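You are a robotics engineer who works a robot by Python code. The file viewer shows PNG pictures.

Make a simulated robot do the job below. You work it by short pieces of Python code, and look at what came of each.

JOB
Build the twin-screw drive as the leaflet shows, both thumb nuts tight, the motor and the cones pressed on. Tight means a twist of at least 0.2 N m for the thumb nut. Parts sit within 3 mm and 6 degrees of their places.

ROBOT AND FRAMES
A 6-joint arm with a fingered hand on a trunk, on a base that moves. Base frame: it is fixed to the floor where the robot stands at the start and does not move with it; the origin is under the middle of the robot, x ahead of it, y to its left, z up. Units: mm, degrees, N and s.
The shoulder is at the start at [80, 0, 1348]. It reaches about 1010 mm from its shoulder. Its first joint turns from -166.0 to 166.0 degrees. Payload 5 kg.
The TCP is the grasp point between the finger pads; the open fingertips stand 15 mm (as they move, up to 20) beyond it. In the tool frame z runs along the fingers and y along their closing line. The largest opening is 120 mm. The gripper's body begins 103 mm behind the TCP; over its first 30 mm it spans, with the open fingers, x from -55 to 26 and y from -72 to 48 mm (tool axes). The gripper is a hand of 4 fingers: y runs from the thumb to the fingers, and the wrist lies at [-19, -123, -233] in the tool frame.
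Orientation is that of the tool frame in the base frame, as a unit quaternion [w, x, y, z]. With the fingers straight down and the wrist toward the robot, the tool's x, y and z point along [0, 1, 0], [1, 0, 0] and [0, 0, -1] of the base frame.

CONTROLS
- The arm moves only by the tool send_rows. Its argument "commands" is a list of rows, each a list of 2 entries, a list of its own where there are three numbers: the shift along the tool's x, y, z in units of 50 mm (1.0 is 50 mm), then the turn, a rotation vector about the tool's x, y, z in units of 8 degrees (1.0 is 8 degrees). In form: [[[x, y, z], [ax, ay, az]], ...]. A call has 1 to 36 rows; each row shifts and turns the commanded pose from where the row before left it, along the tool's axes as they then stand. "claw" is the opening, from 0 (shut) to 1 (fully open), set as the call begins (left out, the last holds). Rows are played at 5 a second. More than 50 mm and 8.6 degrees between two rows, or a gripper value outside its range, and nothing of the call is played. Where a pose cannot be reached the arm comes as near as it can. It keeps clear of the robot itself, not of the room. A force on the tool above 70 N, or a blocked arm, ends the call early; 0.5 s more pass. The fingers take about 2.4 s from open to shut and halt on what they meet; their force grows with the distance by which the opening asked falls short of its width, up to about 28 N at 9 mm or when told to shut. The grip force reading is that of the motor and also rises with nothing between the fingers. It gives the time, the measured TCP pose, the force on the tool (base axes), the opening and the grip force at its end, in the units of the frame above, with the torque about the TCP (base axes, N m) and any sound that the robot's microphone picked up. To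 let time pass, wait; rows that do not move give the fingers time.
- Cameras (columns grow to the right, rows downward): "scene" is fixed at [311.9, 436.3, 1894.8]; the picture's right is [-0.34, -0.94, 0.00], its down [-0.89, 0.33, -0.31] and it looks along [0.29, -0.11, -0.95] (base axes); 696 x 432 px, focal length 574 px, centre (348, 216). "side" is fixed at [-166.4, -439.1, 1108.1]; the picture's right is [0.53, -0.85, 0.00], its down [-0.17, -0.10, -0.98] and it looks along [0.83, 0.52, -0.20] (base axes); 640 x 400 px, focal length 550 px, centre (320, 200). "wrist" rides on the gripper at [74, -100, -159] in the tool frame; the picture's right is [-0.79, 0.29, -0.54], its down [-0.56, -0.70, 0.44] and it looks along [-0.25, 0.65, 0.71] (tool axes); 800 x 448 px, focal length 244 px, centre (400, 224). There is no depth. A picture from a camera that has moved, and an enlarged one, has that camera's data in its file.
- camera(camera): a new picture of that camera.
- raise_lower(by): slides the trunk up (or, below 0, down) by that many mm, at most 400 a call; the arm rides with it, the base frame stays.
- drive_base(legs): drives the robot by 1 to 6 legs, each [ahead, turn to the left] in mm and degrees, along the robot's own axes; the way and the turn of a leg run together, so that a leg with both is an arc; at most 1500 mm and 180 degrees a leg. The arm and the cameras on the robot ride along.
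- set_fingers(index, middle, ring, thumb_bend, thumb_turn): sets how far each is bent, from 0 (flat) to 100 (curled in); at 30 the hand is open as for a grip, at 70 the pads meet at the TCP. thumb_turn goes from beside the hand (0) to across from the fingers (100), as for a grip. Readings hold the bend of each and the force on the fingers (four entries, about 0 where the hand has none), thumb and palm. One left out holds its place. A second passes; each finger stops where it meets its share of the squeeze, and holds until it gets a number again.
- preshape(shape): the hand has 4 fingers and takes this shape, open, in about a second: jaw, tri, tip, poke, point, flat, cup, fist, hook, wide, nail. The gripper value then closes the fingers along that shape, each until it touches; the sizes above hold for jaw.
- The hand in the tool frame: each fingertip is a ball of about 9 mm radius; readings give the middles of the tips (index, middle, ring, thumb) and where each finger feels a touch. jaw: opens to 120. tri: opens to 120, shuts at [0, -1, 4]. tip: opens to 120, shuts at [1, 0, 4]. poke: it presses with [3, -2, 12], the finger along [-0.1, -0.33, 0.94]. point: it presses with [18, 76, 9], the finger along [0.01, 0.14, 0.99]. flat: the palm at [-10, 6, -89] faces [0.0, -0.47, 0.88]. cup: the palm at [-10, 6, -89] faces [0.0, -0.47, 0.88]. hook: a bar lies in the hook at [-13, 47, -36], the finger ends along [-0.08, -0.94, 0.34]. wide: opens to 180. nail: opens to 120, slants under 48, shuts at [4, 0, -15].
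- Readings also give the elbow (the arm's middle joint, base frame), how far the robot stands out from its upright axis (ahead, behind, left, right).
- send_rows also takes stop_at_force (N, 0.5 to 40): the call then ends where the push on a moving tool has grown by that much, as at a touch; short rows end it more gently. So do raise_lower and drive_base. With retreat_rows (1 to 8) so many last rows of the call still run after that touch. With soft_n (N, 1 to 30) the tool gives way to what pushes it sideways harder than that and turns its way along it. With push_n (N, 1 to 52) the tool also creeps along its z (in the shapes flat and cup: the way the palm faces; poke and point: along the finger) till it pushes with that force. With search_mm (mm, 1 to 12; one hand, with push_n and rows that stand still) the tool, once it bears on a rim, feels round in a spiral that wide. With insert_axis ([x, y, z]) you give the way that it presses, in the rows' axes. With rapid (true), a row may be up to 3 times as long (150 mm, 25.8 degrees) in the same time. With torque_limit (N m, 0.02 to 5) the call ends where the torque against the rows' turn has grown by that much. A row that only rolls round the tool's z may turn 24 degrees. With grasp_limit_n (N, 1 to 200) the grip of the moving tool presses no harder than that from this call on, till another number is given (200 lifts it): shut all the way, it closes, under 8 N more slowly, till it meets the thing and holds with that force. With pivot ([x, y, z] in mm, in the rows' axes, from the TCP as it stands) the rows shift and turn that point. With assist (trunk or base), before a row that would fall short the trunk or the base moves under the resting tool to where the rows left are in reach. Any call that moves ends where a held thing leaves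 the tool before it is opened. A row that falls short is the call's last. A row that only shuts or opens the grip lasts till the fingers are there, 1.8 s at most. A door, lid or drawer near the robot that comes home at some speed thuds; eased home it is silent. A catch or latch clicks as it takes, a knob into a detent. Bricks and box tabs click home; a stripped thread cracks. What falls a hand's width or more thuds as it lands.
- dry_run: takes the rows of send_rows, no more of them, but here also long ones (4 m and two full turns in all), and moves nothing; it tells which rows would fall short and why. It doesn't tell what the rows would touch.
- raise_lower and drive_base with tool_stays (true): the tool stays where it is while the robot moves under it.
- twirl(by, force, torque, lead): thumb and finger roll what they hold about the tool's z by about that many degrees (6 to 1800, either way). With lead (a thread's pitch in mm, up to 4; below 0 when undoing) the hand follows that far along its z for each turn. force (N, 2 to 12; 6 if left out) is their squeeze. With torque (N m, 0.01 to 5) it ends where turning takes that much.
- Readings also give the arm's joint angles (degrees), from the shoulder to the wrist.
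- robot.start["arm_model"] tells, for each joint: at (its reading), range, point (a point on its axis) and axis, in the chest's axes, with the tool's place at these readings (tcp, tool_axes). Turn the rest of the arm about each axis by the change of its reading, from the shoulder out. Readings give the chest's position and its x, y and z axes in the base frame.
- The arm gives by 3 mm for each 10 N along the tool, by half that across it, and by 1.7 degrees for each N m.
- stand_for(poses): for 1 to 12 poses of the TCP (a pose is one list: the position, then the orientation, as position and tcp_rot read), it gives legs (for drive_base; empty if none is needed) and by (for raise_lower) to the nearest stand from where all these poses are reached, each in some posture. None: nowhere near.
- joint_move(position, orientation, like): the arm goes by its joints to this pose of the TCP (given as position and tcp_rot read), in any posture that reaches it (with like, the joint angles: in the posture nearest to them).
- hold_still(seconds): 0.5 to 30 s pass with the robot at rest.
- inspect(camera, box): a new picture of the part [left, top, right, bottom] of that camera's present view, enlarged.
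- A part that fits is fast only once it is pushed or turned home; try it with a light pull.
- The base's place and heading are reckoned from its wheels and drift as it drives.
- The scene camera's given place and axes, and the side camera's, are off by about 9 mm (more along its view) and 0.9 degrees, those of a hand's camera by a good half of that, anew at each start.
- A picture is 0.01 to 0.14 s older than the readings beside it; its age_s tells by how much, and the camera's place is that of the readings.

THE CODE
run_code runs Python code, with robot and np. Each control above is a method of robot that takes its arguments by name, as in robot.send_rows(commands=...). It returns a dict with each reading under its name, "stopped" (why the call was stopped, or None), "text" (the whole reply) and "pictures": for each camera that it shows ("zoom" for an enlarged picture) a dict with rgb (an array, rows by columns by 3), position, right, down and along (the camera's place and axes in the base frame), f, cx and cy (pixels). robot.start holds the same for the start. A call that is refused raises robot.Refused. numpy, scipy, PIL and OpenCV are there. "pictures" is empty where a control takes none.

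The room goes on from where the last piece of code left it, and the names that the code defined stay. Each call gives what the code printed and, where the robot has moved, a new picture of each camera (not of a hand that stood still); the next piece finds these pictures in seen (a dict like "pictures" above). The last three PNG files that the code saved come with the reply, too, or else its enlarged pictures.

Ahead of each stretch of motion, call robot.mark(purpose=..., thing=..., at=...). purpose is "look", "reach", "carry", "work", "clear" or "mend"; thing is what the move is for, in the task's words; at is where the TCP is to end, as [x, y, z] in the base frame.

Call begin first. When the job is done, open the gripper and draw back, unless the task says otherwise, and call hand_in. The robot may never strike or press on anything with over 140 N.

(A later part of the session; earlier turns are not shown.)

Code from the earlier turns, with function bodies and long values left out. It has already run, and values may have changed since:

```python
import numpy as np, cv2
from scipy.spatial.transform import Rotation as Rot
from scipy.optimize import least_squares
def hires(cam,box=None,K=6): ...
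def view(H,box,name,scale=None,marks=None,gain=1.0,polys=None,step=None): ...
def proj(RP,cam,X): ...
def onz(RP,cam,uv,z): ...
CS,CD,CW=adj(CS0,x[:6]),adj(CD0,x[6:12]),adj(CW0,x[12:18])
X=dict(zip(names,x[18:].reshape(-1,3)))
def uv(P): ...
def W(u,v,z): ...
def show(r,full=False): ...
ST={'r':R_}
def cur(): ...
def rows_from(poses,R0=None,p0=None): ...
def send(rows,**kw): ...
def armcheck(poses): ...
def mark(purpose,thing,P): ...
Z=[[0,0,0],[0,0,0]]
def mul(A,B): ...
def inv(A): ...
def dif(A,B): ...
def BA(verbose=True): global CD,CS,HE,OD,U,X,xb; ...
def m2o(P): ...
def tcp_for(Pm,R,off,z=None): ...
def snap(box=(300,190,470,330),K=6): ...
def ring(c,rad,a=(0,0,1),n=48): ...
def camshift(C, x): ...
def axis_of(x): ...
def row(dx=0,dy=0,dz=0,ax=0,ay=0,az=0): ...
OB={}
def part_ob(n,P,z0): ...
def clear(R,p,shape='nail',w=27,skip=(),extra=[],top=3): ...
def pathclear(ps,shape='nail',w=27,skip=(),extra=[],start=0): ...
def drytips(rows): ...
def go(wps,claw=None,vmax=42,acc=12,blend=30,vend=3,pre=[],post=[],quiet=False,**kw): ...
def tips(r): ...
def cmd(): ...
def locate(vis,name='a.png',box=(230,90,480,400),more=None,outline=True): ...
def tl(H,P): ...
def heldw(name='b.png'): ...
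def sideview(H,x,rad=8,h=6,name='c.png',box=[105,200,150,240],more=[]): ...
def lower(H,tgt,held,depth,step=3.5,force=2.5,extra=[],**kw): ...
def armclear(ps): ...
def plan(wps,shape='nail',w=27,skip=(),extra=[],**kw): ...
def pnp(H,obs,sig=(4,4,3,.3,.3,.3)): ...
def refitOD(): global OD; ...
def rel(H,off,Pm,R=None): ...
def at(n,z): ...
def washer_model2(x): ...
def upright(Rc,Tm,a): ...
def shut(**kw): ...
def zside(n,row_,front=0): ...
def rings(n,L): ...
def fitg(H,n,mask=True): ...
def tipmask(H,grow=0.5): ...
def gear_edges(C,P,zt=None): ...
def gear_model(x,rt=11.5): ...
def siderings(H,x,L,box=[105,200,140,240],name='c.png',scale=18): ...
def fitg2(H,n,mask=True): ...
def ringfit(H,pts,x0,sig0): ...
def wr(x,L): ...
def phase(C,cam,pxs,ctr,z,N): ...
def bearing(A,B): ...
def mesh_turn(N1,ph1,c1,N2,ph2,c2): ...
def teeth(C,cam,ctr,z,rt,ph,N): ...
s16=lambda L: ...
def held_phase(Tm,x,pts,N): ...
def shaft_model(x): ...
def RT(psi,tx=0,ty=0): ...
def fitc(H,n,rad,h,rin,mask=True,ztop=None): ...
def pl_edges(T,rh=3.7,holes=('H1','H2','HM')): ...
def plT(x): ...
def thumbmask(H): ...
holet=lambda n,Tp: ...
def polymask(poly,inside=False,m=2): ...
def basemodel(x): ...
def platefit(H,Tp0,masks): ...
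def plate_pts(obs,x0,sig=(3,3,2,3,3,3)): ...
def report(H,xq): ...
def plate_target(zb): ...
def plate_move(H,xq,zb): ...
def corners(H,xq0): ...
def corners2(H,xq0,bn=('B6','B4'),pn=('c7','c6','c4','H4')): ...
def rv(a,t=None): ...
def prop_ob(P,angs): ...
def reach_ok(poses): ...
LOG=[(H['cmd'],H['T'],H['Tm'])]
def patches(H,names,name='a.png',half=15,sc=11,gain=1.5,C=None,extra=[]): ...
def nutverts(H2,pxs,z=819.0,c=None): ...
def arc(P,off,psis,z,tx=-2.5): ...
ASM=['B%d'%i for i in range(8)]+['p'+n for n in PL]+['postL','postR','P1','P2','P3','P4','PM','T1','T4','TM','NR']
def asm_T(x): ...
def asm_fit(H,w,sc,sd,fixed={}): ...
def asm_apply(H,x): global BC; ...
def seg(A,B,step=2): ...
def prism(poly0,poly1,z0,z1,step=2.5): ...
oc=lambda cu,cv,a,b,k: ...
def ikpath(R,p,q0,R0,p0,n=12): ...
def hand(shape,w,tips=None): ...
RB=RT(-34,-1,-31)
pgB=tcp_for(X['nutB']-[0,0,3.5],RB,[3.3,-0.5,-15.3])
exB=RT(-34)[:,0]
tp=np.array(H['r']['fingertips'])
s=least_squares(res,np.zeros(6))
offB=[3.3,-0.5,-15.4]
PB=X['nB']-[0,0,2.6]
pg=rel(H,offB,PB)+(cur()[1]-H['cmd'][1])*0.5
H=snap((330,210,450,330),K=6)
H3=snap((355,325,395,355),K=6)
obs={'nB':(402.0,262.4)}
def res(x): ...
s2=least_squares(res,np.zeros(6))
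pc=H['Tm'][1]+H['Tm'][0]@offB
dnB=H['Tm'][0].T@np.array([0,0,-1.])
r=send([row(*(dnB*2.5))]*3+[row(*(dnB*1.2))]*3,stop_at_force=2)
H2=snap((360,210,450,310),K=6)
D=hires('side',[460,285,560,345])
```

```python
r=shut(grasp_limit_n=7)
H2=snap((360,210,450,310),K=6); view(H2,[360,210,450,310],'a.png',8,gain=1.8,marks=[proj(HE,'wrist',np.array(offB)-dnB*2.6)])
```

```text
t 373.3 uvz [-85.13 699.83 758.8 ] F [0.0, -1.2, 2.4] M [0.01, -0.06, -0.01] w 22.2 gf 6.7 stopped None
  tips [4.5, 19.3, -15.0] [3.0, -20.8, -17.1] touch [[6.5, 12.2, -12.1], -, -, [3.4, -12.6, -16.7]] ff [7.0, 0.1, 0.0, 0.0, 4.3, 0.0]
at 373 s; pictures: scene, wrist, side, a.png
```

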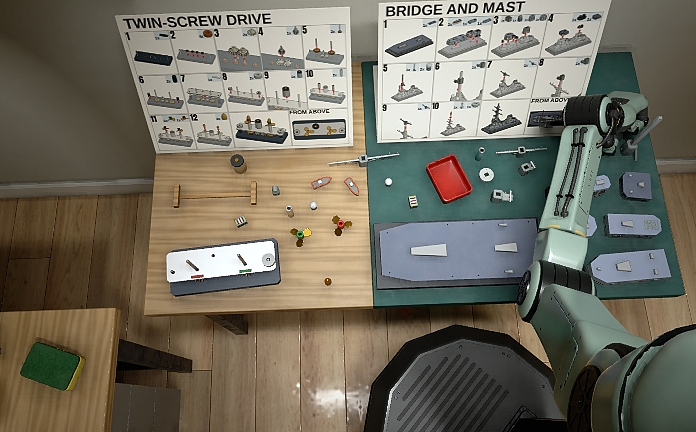

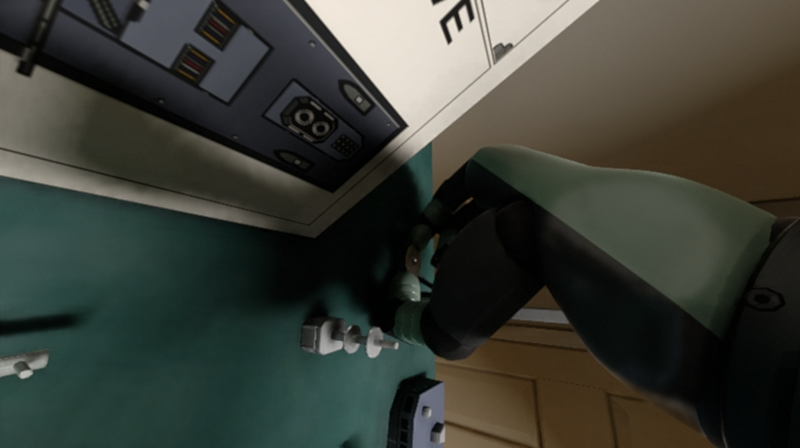

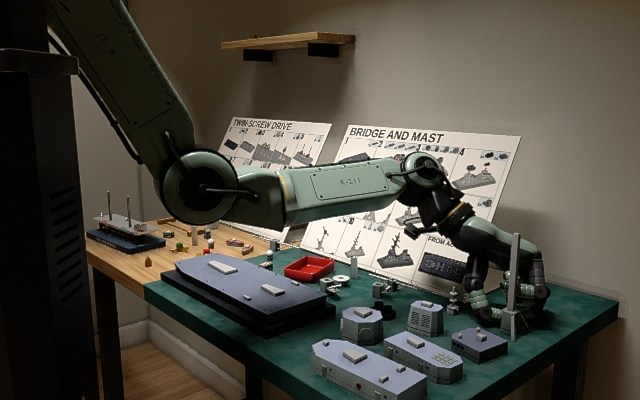

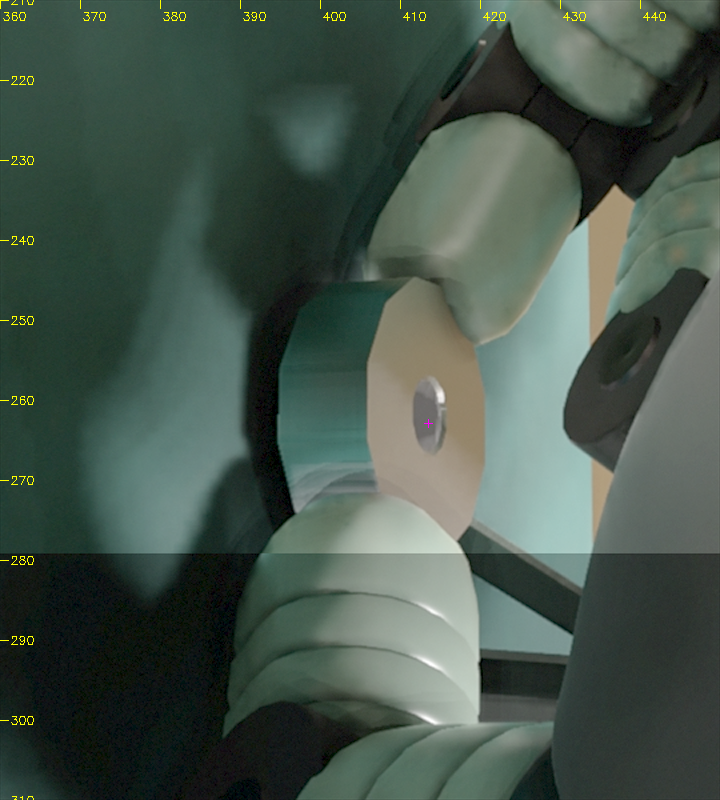

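```python
del OB['nutB']
R0,p0=cmd()
held=np.array([3.5,-0.5,-15.5])+dnB*10   # boss bottom in the tool frame
exN=[(np.array([3.5,-0.5,-15.5])+dnB*1,np.array([3.5,-0.5,-15.5])+dnB*2,13)]
for psi in (30,40,50):
    R1=RT(psi,-1,-31); pa=tcp_for(X['postL']+[0,0,7],R1,held)+[0,0,1]
    wps=[(R0,p0+[0,0,40]+exB*4,20),(R0,p0+exB*22+[0,0,95],30),(RT(-25,-1,-31),m2o(W(100,665,885)),70),(RT(10,-1,-31),m2o(W(520,560,905)),100),(R1,pa+[0,0,88],40),(R1,pa)]
    ps=plan(wps,'nail',24,extra=exN,skip=('postL',)); print(robot.dry_run(commands=rows_from(ps,R0,p0))['text'].split('\n')[0]); print(clear(R1,pa-[0,0,14],'nail',33,skip=('postL',)))
print(uv(onz(CS,'scene',(118,308),760)),uv(onz(CS,'scene',(145,315),760)))
```

```text
plan 31 {'margin': np.float64(11.5), 'elbow_z': 949, 'err': np.float64(0.0), 'q': array([-31.,  38.,  54., -47., -86.,  38.])} 
  [(9.6, 'mast', 0, [-84.0, 701.0, 770.0]), (13.6, 'plate2', 19, [830.0, 439.0, 824.0]), (14.4, 'antenna', 2, [-84.0, 701.0, 770.0]), (18.1, 'spA', 19, [830.0, 439.0, 824.0])] 
  arm (95.0, 'b3', [-84.0, 701.0, 770.0])
every row is in reach
[(4.4, 'plate2', 3), (16.7, 'spA', 0), (19.4, 'shA', 9)]
plan 31 {'margin': np.float64(12.4), 'elbow_z': 949, 'err': np.float64(0.0), 'q': array([-31.,  33.,  63., -45., -81.,  28.])} 
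  [(9.6, 'mast', 0, [-84.0, 701.0, 770.0]), (13.6, 'plate2', 19, [831.0, 440.0, 824.0]), (14.4, 'antenna', 2, [-84.0, 701.0, 770.0]), (18.1, 'spA', 19, [831.0, 440.0, 824.0])] 
  arm (95.0, 'b3', [-84.0, 701.0, 770.0])
every row is in reach
[(4.6, 'plate2', 3), (16.7, 'spA', 0), (21.8, 'shA', 9)]
plan 31 {'margin': np.float64(12.6), 'elbow_z': 949, 'err': np.float64(0.0), 'q': array([-30.,  29.,  71., -41., -76.,  18.])} 
  [(9.6, 'mast', 0, [-84.0, 701.0, 770.0]), (13.6, 'plate2', 19, [833.0, 441.0, 824.0]), (14.4, 'antenna', 2, [-84.0, 701.0, 770.0]), (18.1, 'spA', 19, [833.0, 441.0, 824.0])] 
  arm (95.0, 'b3', [-84.0, 701.0, 770.0])
every row is in reach
[(4.9, 'plate2', 0), (16.7, 'spA', 0), (19.5, 'shA', 0)]
[961.26 374.31 760.  ] [907.13 358.75 760.  ]
at 373 s; pictures: scene, wrist, side
```

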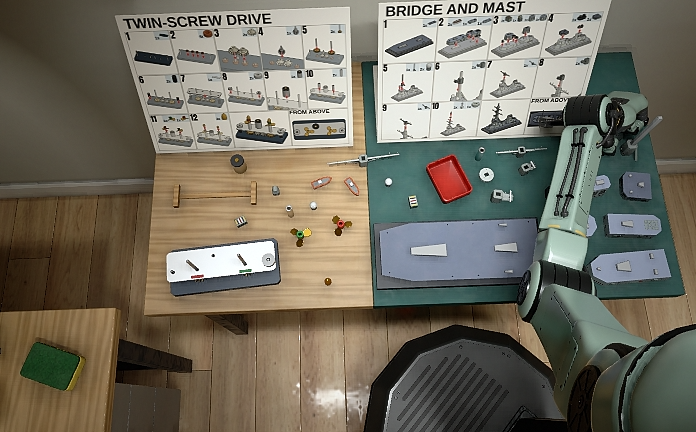

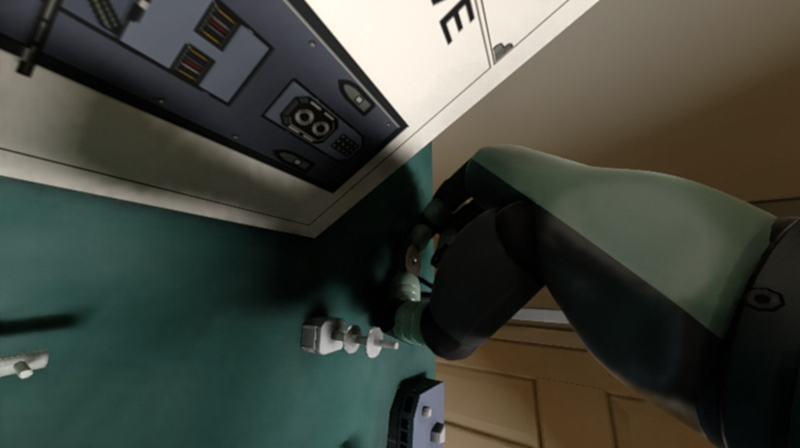

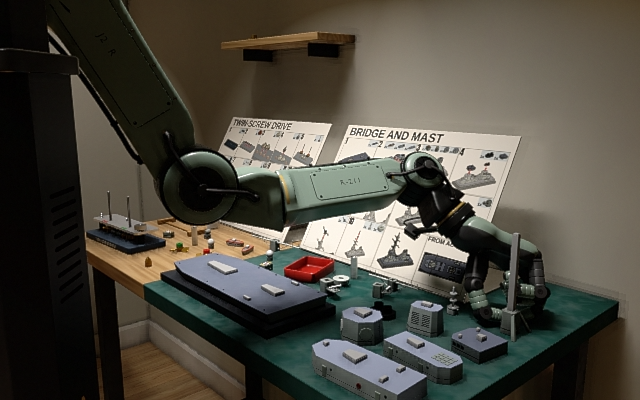

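```python
R1=RT(48,-1,-31); pa=tcp_for(X['postL']+[0,0,8],R1,held)+[0,0,1]
wps=[(R0,p0+[0,0,40]+exB*4,20),(R0,p0+exB*22+[0,0,95],30),(RT(-25,-1,-31),m2o(W(100,665,885)),70),(RT(10,-1,-31),m2o(W(520,560,905)),100),(R1,pa+[0,0,88],40),(R1,pa)]
mark('carry','thumb nut',pa-[0,0,15])
r=go(wps,acc=9,post=[Z]); tips(r)
H=snap((300,130,470,340),K=6); view(H,[300,130,470,340],'a.png',4.6,gain=1.8,marks=proj(H['C'],'wrist',np.array([X[n] for n in ('postL','B5','B6','B7','B0','pc5','pc6','pc7','pc0')])))
D=hires('side',[80,180,140,240]); view(D,[80,180,140,240],'c.png',15,gain=1.8)
```

```text
t 380.2 uvz [831.72 442.03 823.3 ] F [0.5, 0.1, 0.4] M [0.02, 0.0, 0.0] w 20.1 gf 3.2 stopped None
  rows 33 err [ 0.56 -0.78 -1.36] [ 0.09 -0.18 -0.19] {'margin': np.float64(12.6), 'elbow_z': 949, 'err': np.float64(0.0), 'q': array([-30.,  30.,  70., -42., -77.,  20.])}
  tips [3.8, 18.2, -14.6] [3.2, -22.2, -15.3] touch [[4.5, 11.7, -15.0], -, -, [4.1, -14.2, -16.3]] ff [2.7, 0.0, 0.0, 0.0, 2.8, 0.0]
at 380 s; pictures: scene, wrist, side, a.png, c.png
```

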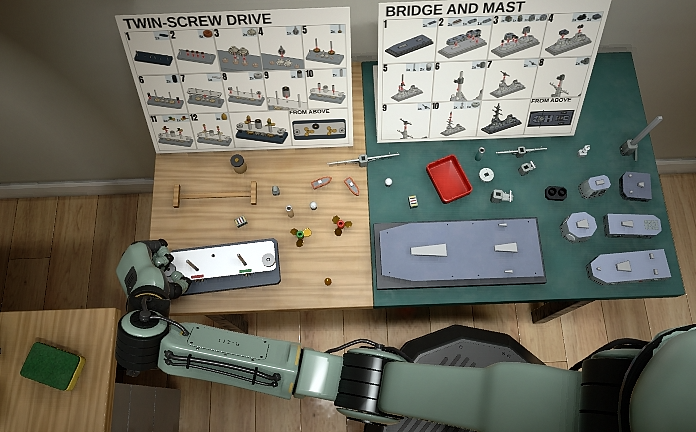

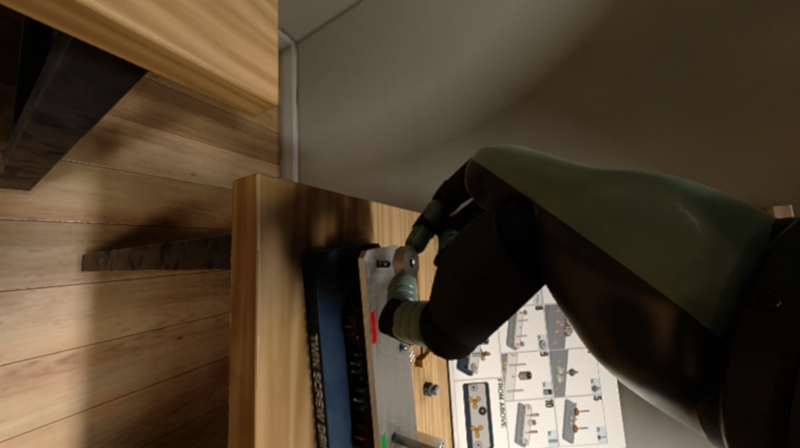

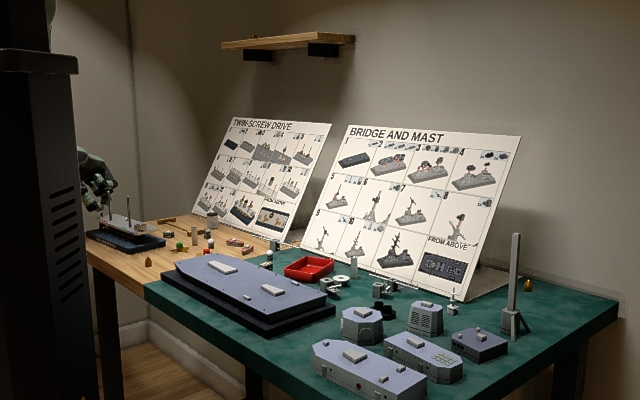

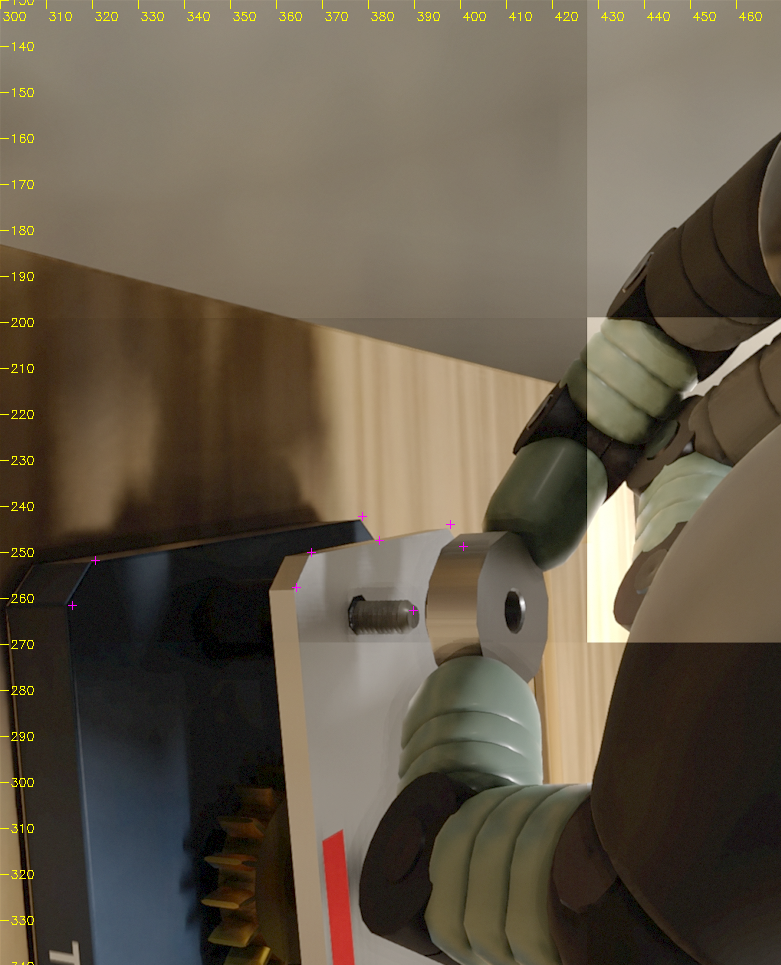

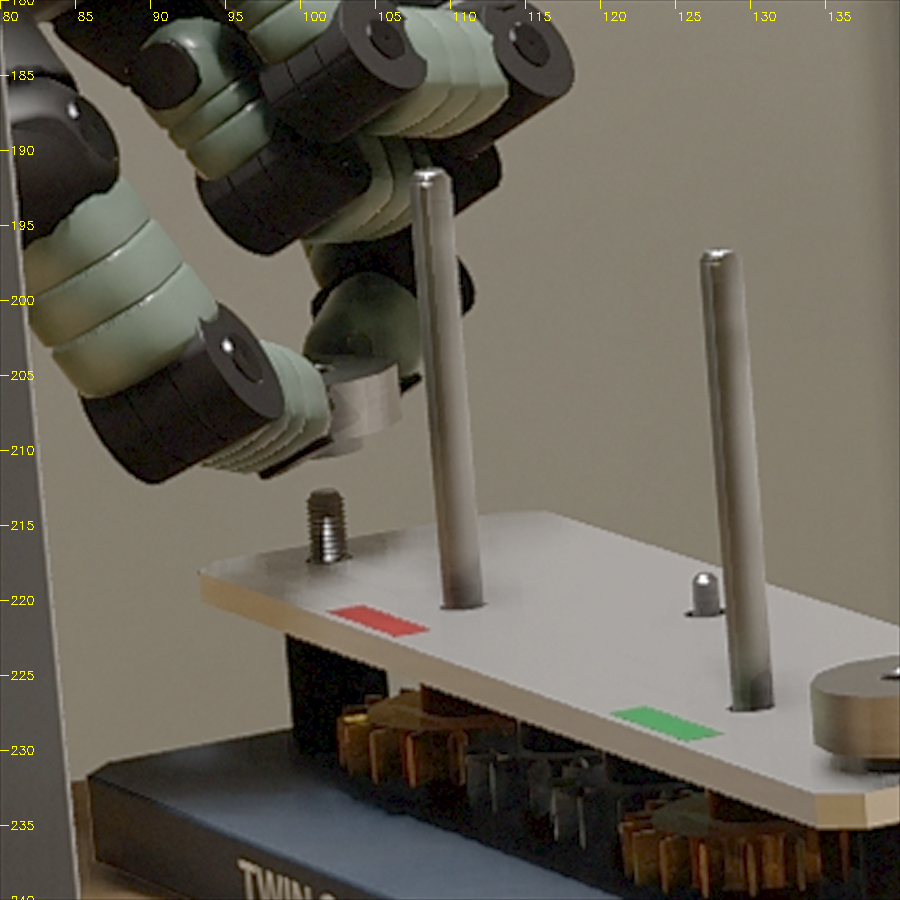

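```python
view(H,[355,235,425,285],'a.png',16,gain=1.8)
patches(H,['B5','B6','B7','pc5'],name='b.png',gain=2.2)
D=hires('side',[92,198,112,220]); view(D,[92,198,112,220],'c.png',36,gain=1.8)
```

```text
at 380 s; pictures: a.png, b.png, c.png
```

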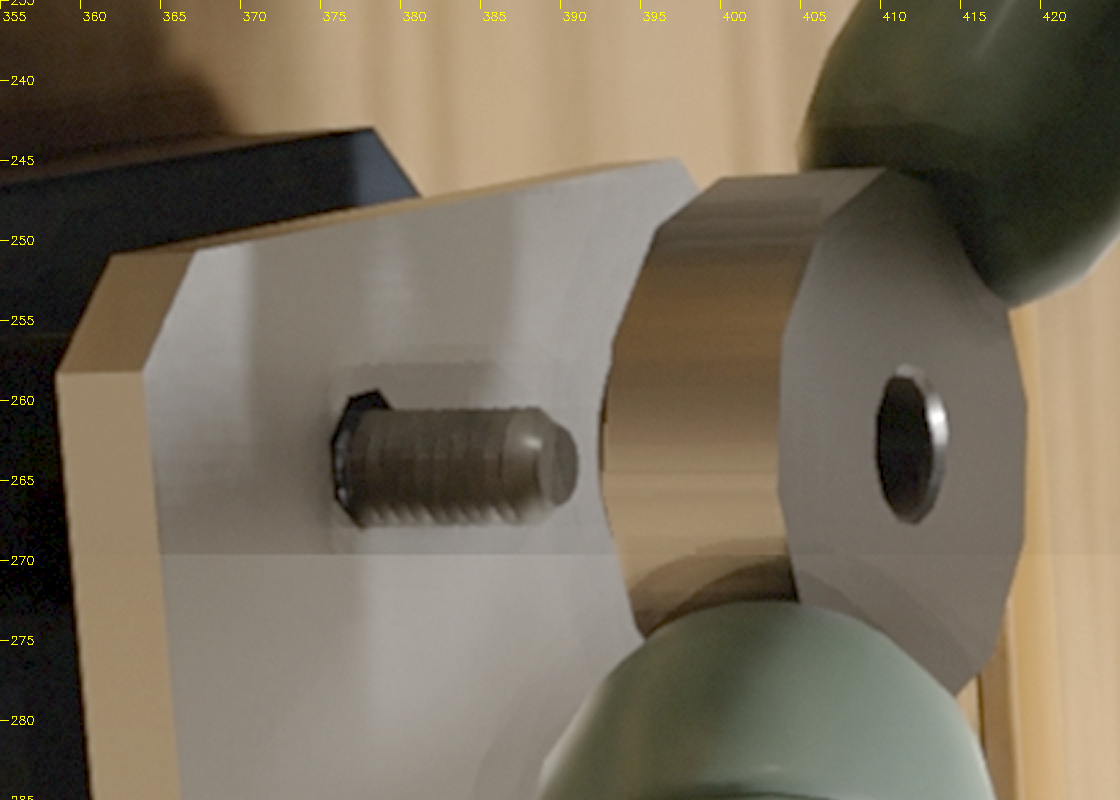

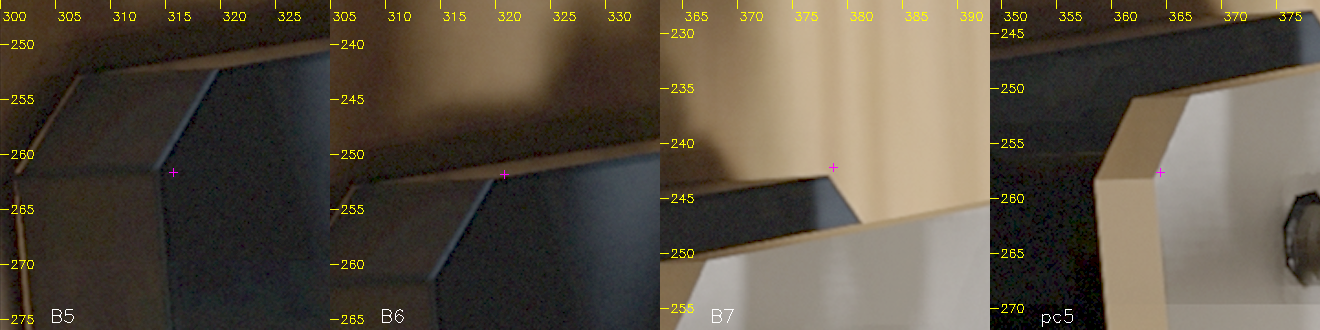

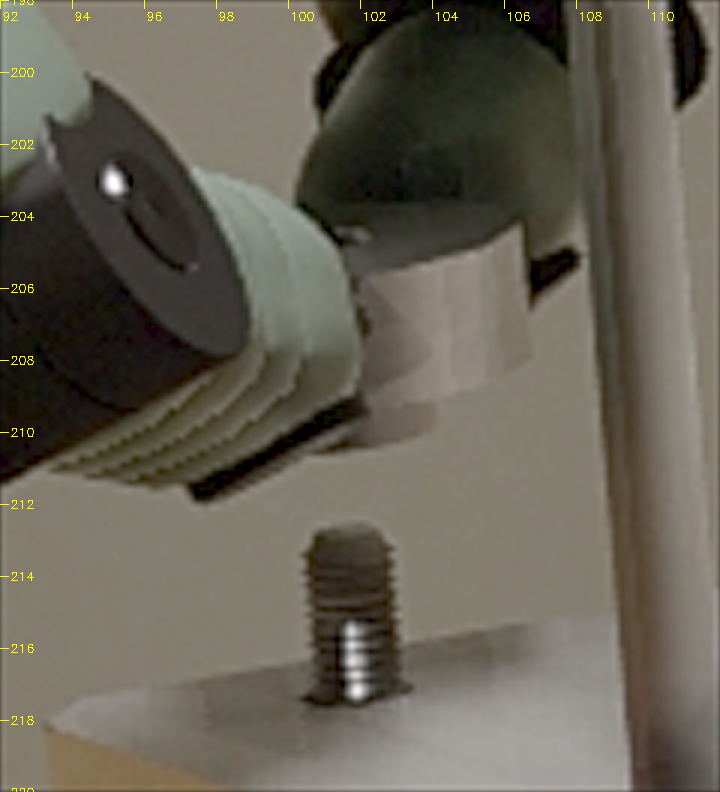

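```python
H=pnp(H,{'B5':(314.3,261.5),'B6':(320.0,252.2),'B7':(378.3,243.0),'postL':(389.9,264.0),'pc5':(364.0,258.2),'pc6':(367.2,250.7),'pc7':(397.5,244.9)},sig=(2,2,1.5,.3,.3,.3)); H['cmd']=cmd()
print('cmd-true',dif(mul(OD,H['cmd']),H['Tm']),'lag',cur()[1]-H['cmd'][1])
up_=H['Tm'][0].T@[0,0,1.]; print(up_)
from scipy.optimize import fsolve
a0=fsolve(lambda t:(axis_of(np.r_[0,0,0,t])-up_)[:2],[-30,0]); print(a0)
sp=proj(CD,'side',X['postL']); print(sp); o=np.array([101.7,212.85])-sp
f=lambda L:[tuple(np.array(p)-o) for p in L]
xc=ringfit(H,[('wrist',0,12.5,[(411.9,262.8)],0.2),('wrist',13,12.5,[(410.3,245.5),(406.6,249.0),(404.0,256.4),(403.7,265.4),(419.2,260.2),(418.9,268.8),(417.1,276.0),(417.8,253.5)],0.2),('wrist',13,3.5,[(400.0,246.2),(395.9,249.5),(393.3,256.8),(392.8,265.8)],0.25),
 ('side',13,12.5,f([(106.5,204.2),(103.5,205.3),(103.5,203.65)]),0.12),('side',13,3.5,f([(106.75,207.9),(103.5,209.1)]),0.12),('side',7.5,0,f([(104.3,209.8),(102,210.5)]),0.15)],np.r_[held,a0],np.array([3,3,3,5,5]))
t=tl(H,X['postL']); d=t-xc[:3]; print(t,d,'lateral',d+up_*-(d@up_),axis_of(xc))
siderings(H,xc,[(7.5,0),(13,3.5),(13,12.5),(3.5,12.5)],[92,198,112,220],scale=36);
```

```text
pnp [ 2.09  0.06 -0.86 -0.32 -0.17  0.48] [ 0.3  0.4 -0.2 -0.2  0.1 -0.1 -0.4 -0.4 -0.   0.1  0.2  0.1  0.2  0. ]
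cmd-true [-0.9   2.01  2.63 -0.38 -0.38 -0.25] lag [ 0.16 -0.65 -0.72]
[-0.52  0.02 -0.85]
[-31.4    1.22]
[101.53 212.9 ]
  x [ 10.84  -3.22  -9.34 -31.05   0.96] sd [0.13 0.2  0.18 0.44 0.65] res [ 0.5  0.9 -0.2 -0.6  0.8  0.8  0.5 -0.6 -0.6  0.  -0.6 -0.9 -0.9 -0.5  0.4 -1.2 -0.3 -0.3 -1.  -0.1  0.6]
[14.12 -2.97 -2.68] [3.28 0.25 6.66] lateral [-0.56  0.38  0.35] [-0.52  0.01 -0.86]
at 380 s; pictures: scene, wrist, side, c.png
```

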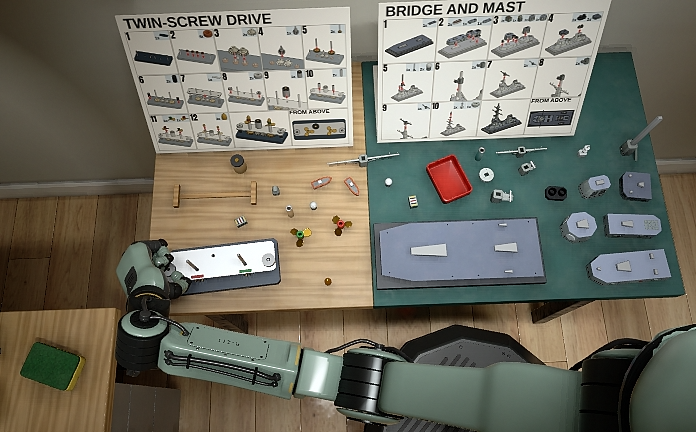

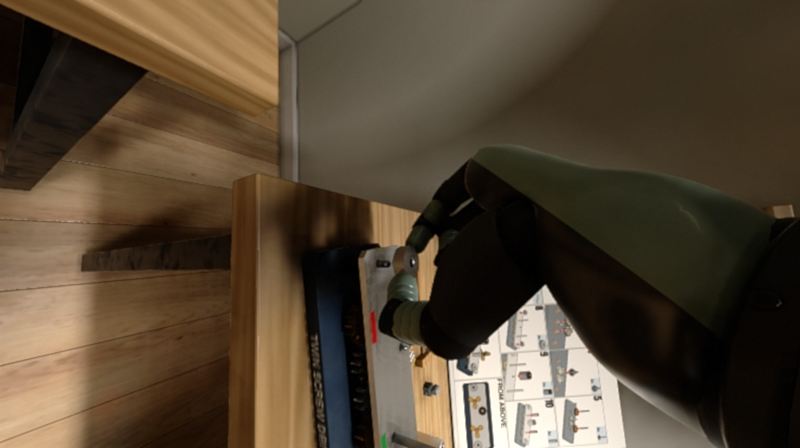

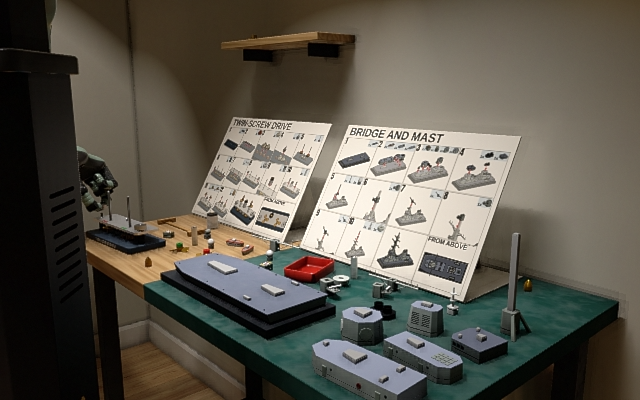

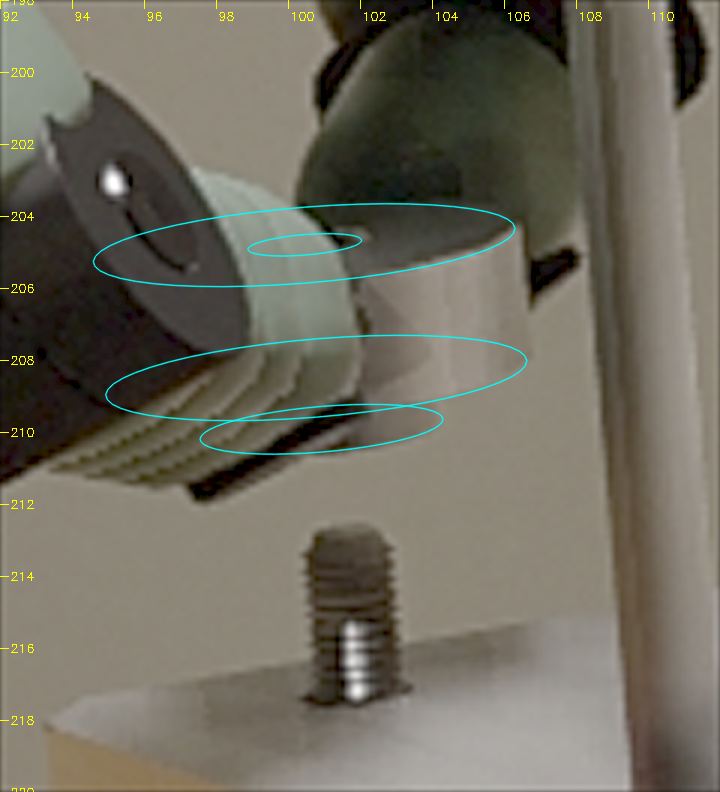

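```python
r=lower(H,X['postL'],xc[:3],depth=7,step=1.5,force=1.8)
H2=snap((355,235,425,285),K=6); view(H2,[355,235,425,285],'a.png',14,gain=1.8)
D=hires('side',[92,200,112,222]); view(D,[92,200,112,222],'c.png',32,gain=1.8)
```

```text
lateral [-0.56  0.38  0.35] gap 7.4 rows 11
t 383.2 uvz [833.11 443.79 810.6 ] F [-0.2, 0.5, -0.9] M [-0.01, 0.02, 0.03] w 20.2 gf 3.3 stopped stopped in row 11: the force on the tool changed by as much as was asked; the commanded pose now lies on the row's line, as far along as the tool got
  tips [3.8, 18.2, -14.6] [3.2, -22.2, -15.3] touch [[4.2, 11.4, -14.7], -, -, [2.4, -13.9, -15.6]] ff [3.0, 0.0, 0.0, 0.1, 3.3, 0.1]
  went 12.7 of 14.4
at 383 s; pictures: scene, wrist, side, a.png, c.png
```

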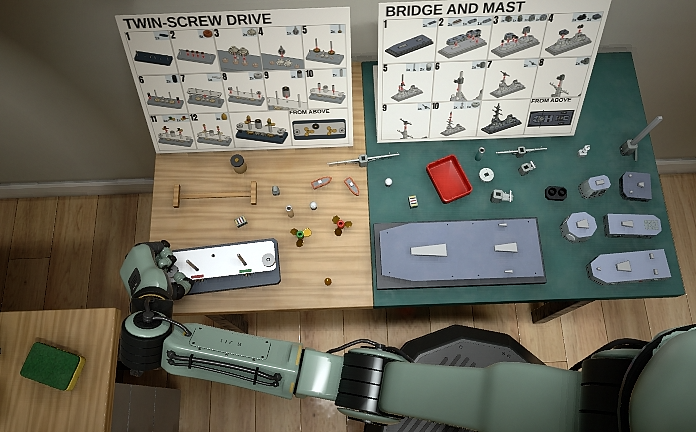

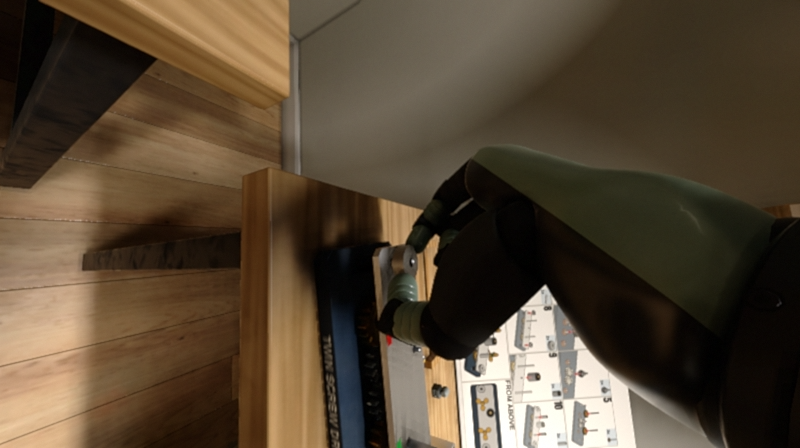

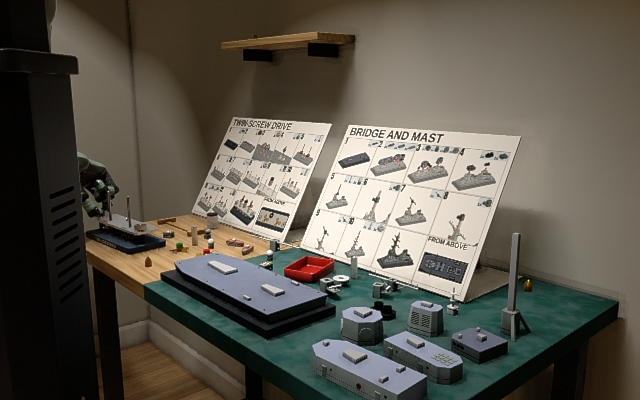

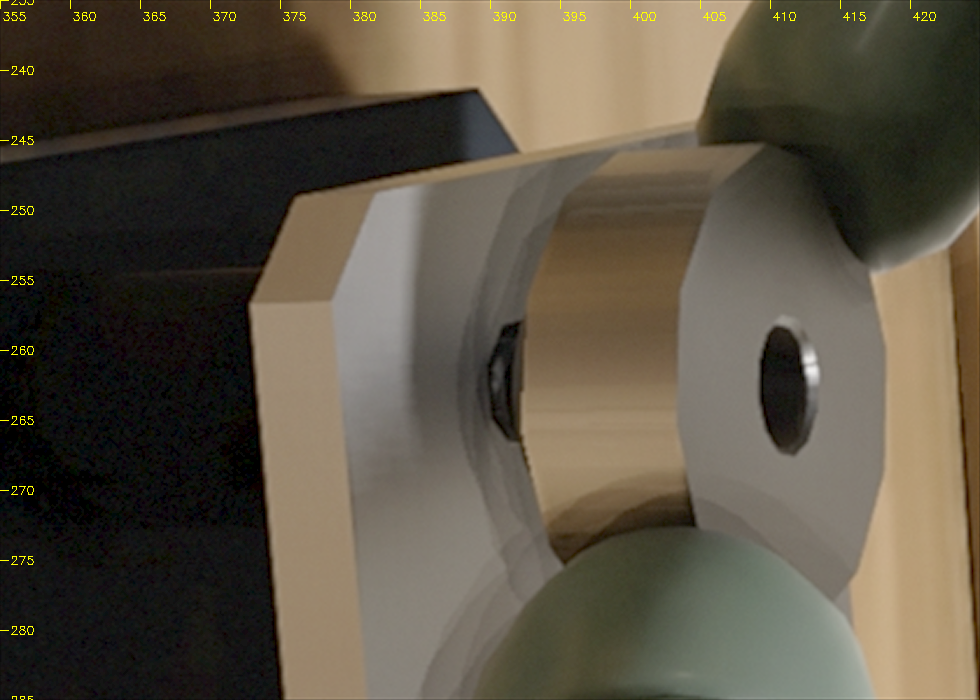

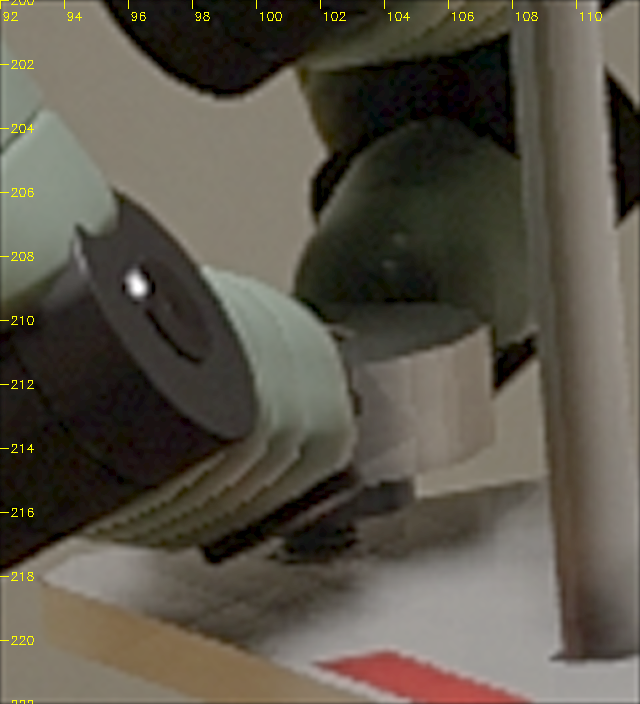

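```python
X['NL']=at('postL',819.0); ASM.append('NL')
R0,p0=cmd(); R1=RT(52,-2.5); off=[3.5,-1,-15.3]
Pn=at('postL',823-2.4)
pA=rel(H,off,Pn,R1); pB=tcp_for(Pn,R1,off)+[0,0,0.8]; print(pA-pB)
p1=(pA*0.5+pB*0.5)
c0=p0+R0@off; c1=p1+R1@off; print(c1-c0)
wv=Rot.from_matrix(R1@R0.T).as_rotvec(); ps=[]
for t in (0.08,0.24,0.43,0.62,0.8,0.93,1.0):
    R=Rot.from_rotvec(wv*t).as_matrix()@R0; ps.append((R,c0+(c1-c0)*t+[0,0,1.5*np.sin(np.pi*t)]-R@off))
print(pathclear(ps,'nail',34,skip=('postL',)),armcheck(ps))
mark('work','thumb nut',p1)
r=send([Z]+rows_from(ps,R0,p0),claw=34/120); show(r); tips(r)
H=snap((320,210,450,340),K=6); view(H,[320,210,450,340],'a.png',7,gain=1.8,marks=[proj(HE,'wrist',np.array([3.5,-1,-17.7]))])
D=hires('side',[85,195,125,228]); view(D,[85,195,125,228],'c.png',22,gain=1.8)
```

```text
[-2.71  0.77  1.04]
[-2.31  1.73 -0.08]
[(5.0, 'plate2', 0, [838.0, 435.0, 807.0]), (10.8, 'shA', 10, [837.0, 437.0, 808.0]), (17.4, 'spA', 0, [838.0, 435.0, 807.0]), (33.7, 'P1', 0, [838.0, 435.0, 807.0])] {'margin': np.float64(40.0), 'elbow_z': 985, 'err': np.float64(0.0), 'q': array([-19.,  22.,  83., -10., -66.,  15.])}
t 386.0 uvz [838.93 435.26 806.7 ] F [0.0, 0.6, 0.3] M [0.0, 0.0, -0.02] w 33.8 gf 0.0 stopped None
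  tips [3.5, 26.2, -14.4] [2.5, -27.8, -15.9] touch None ff [0.0, 0.0, 0.0, 0.0, 0.0, 0.0]
at 386 s; pictures: scene, wrist, side, a.png, c.png
```

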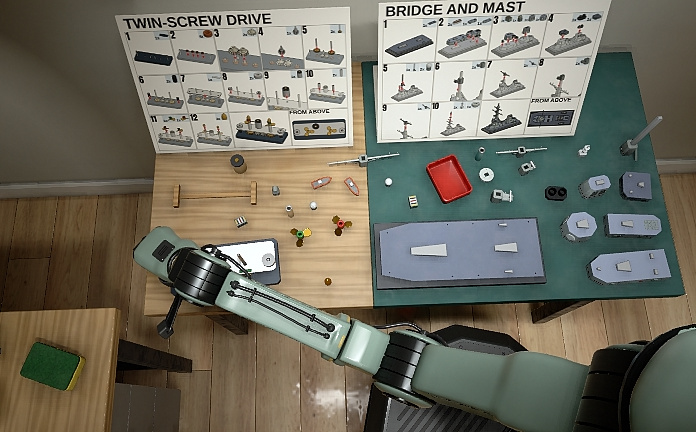

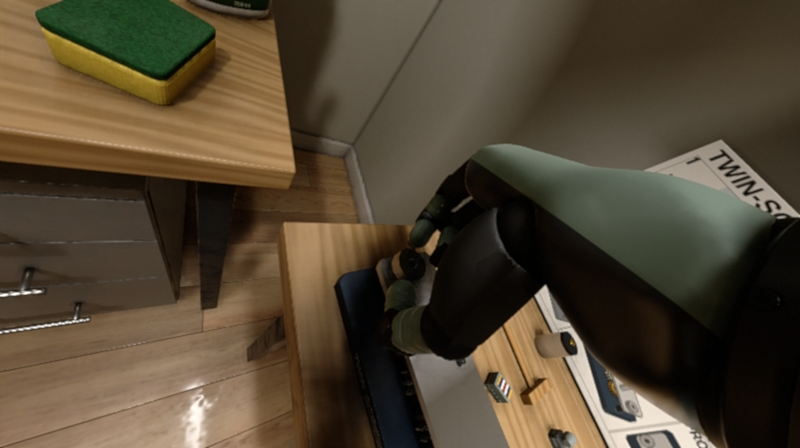

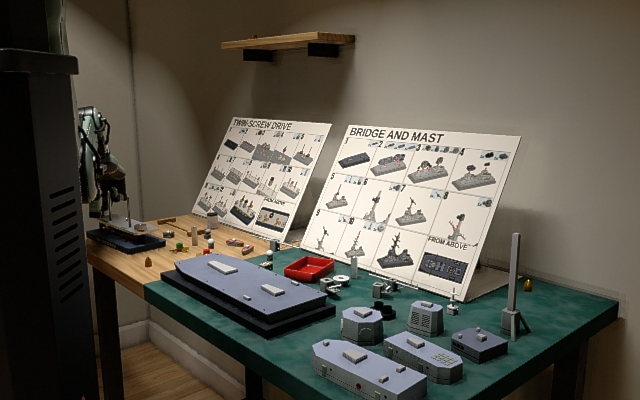

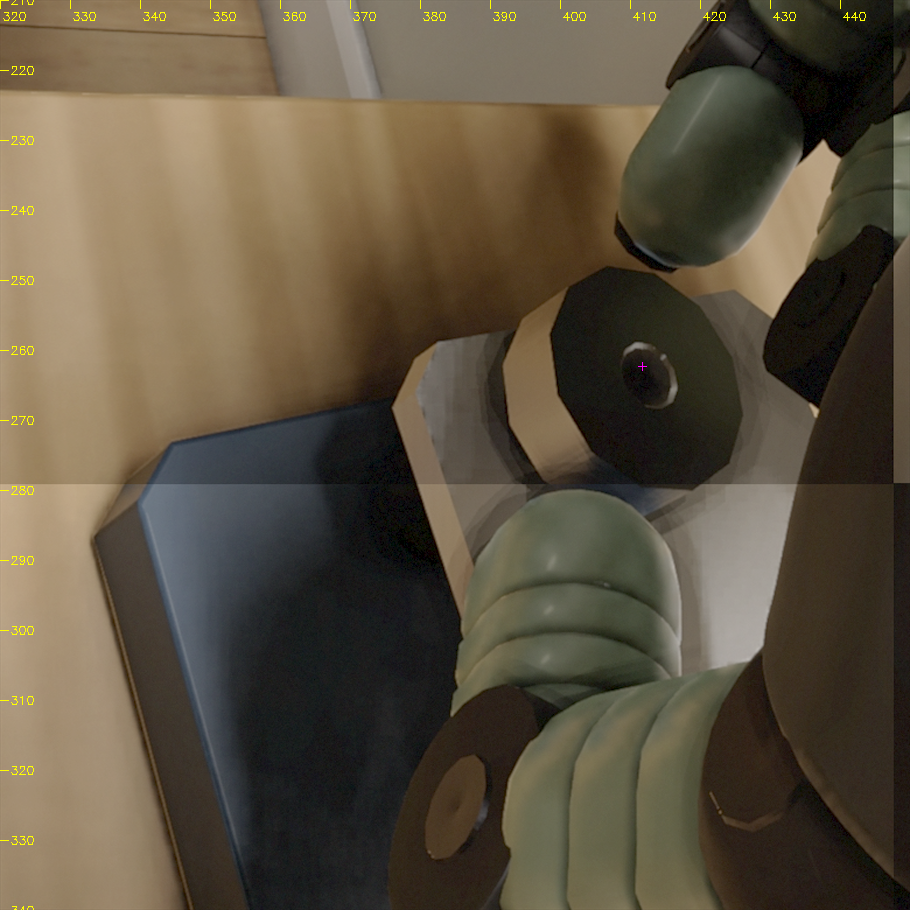

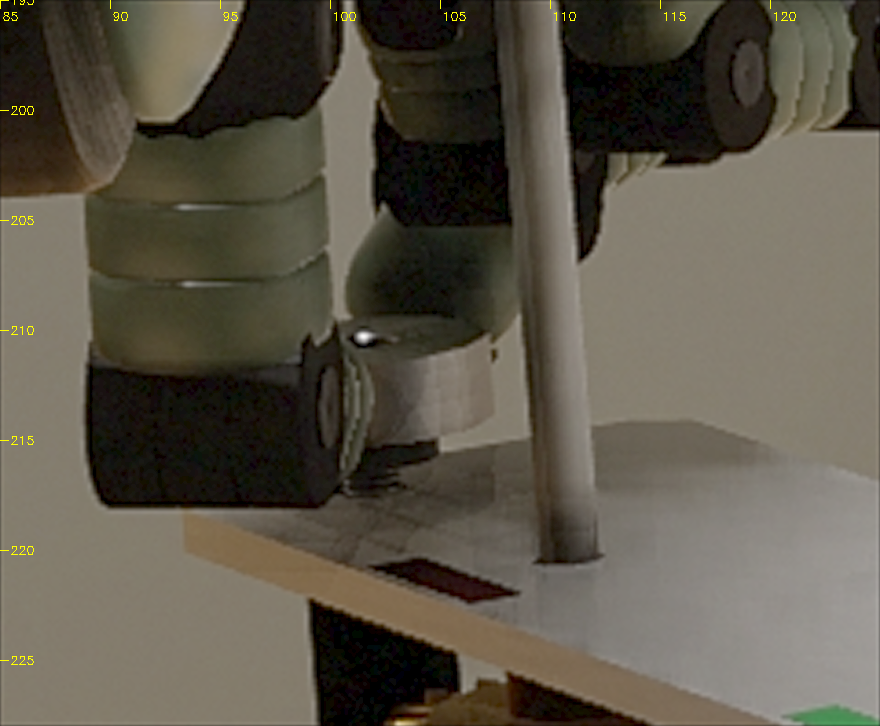

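```python
X['tmp']=at('postL',822.9)
H=pnp(H,{'B5':(339.8,282.0),'B6':(344.6,273.3),'pc5':(379.5,265.7),'pc6':(382.5,258.9),'pc7':(424.8,251.5),'tmp':(412.5,263.6)},sig=(2,2,1.0,.3,.3,.3)); H['cmd']=cmd(); LOG.append((H['cmd'],H['T'],H['Tm']))
print('cmd-true',dif(mul(OD,H['cmd']),H['Tm']),'lag',cur()[1]-H['cmd'][1]); print(tl(H,X['tmp']),tl(H,X['T1']),tl(H,at('P1',845)))
```

```text
pnp [ 1.59 -0.04 -0.44 -0.17 -0.38  0.23] [ 0.4  0.1 -0.1 -0.3 -0.2  0.4 -0.   0.2  0.1 -0.1 -0.1 -0.3]
cmd-true [-0.17  1.2   1.29 -0.24 -0.16 -0.18] lag [0.13 0.7  0.23]
[  2.84  -1.41 -17.76] [-28.63 -32.57 -71.75] [-28.55 -34.04 -41.38]
at 386 s; pictures: scene, wrist, side
```

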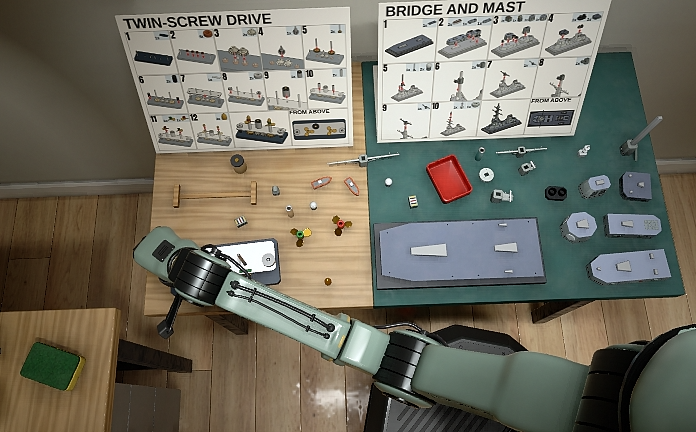

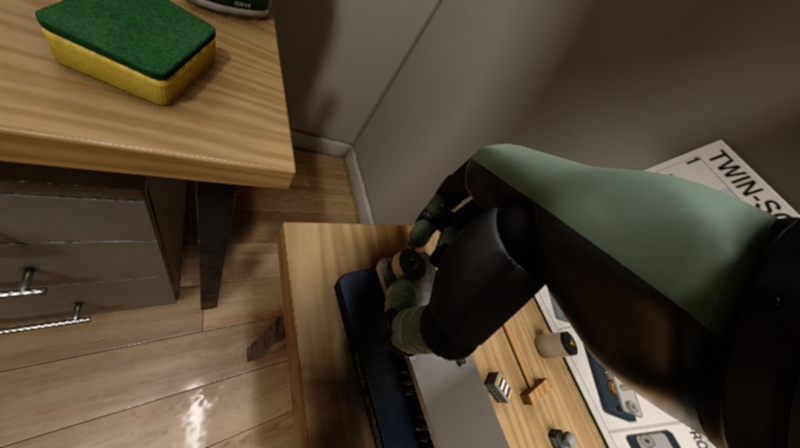

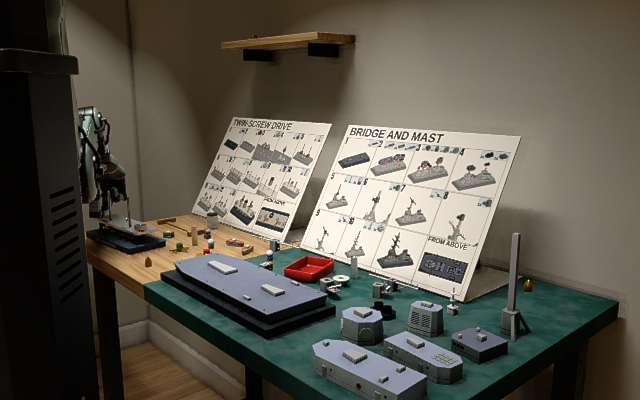

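```python
r=robot.twirl(by=900,force=6,lead=1.1); ST['r']=r; print(r['text'])
H2=snap((370,230,440,310),K=6); view(H2,[370,230,440,310],'a.png',10,gain=1.8,marks=[proj(HE,'wrist',np.array([3.5,-1,-17.7]))])
D=hires('side',[85,195,125,228]); view(D,[85,195,125,228],'c.png',22,gain=1.8,polys=[proj(CD,'side',ring(X['NL'],13,np.array([0,0,1.])))+[0.17,-0.05]])
```

```text
time: 441.7
position: [666.3, 670.3, 803.7]
tcp_rot: [0.01, 0.465, 0.885, 0.019]
ft_force: [-1.5, -0.5, 0.0]
mean force: [0.92, 0.8, 0.17]
moment: [0.0, 0.05, 0.0]
grip_width: 26.0
finger_force: 0.1
shape: nail
bend: [72.0, 95.0, 97.0, 48.0, 100.0]
finger forces: [0.1, 0.0, 0.1, 0.0, 0.0, 0.1]
fingertips: [[9.3, 21.9, -14.0], [-10.7, -3.8, -60.6], [-33.2, -6.7, -69.4], [-3.6, -23.0, -16.0]]
joint angles: [-18.5, 21.4, 0.0, 83.0, -9.6, -66.0, 14.8]
elbow: [342.0, 326.1, 982.5]
trunk travel left (down, up): [-628.0, 212.0]
robot x, y, heading: [154.5, 149.2, 29.9]
stands out: [778.0, 296.0, 338.0, 338.0]
chest position: [150.6, 146.1, 1348.9]
chest axes: [[0.8665, 0.4992, -0.0001], [-0.4992, 0.8665, -0.0001], [0.0, 0.0001, 1.0]]
fingers rolled: 899.0
strokes: 27
at 442 s; pictures: scene, wrist, side, a.png, c.png
```

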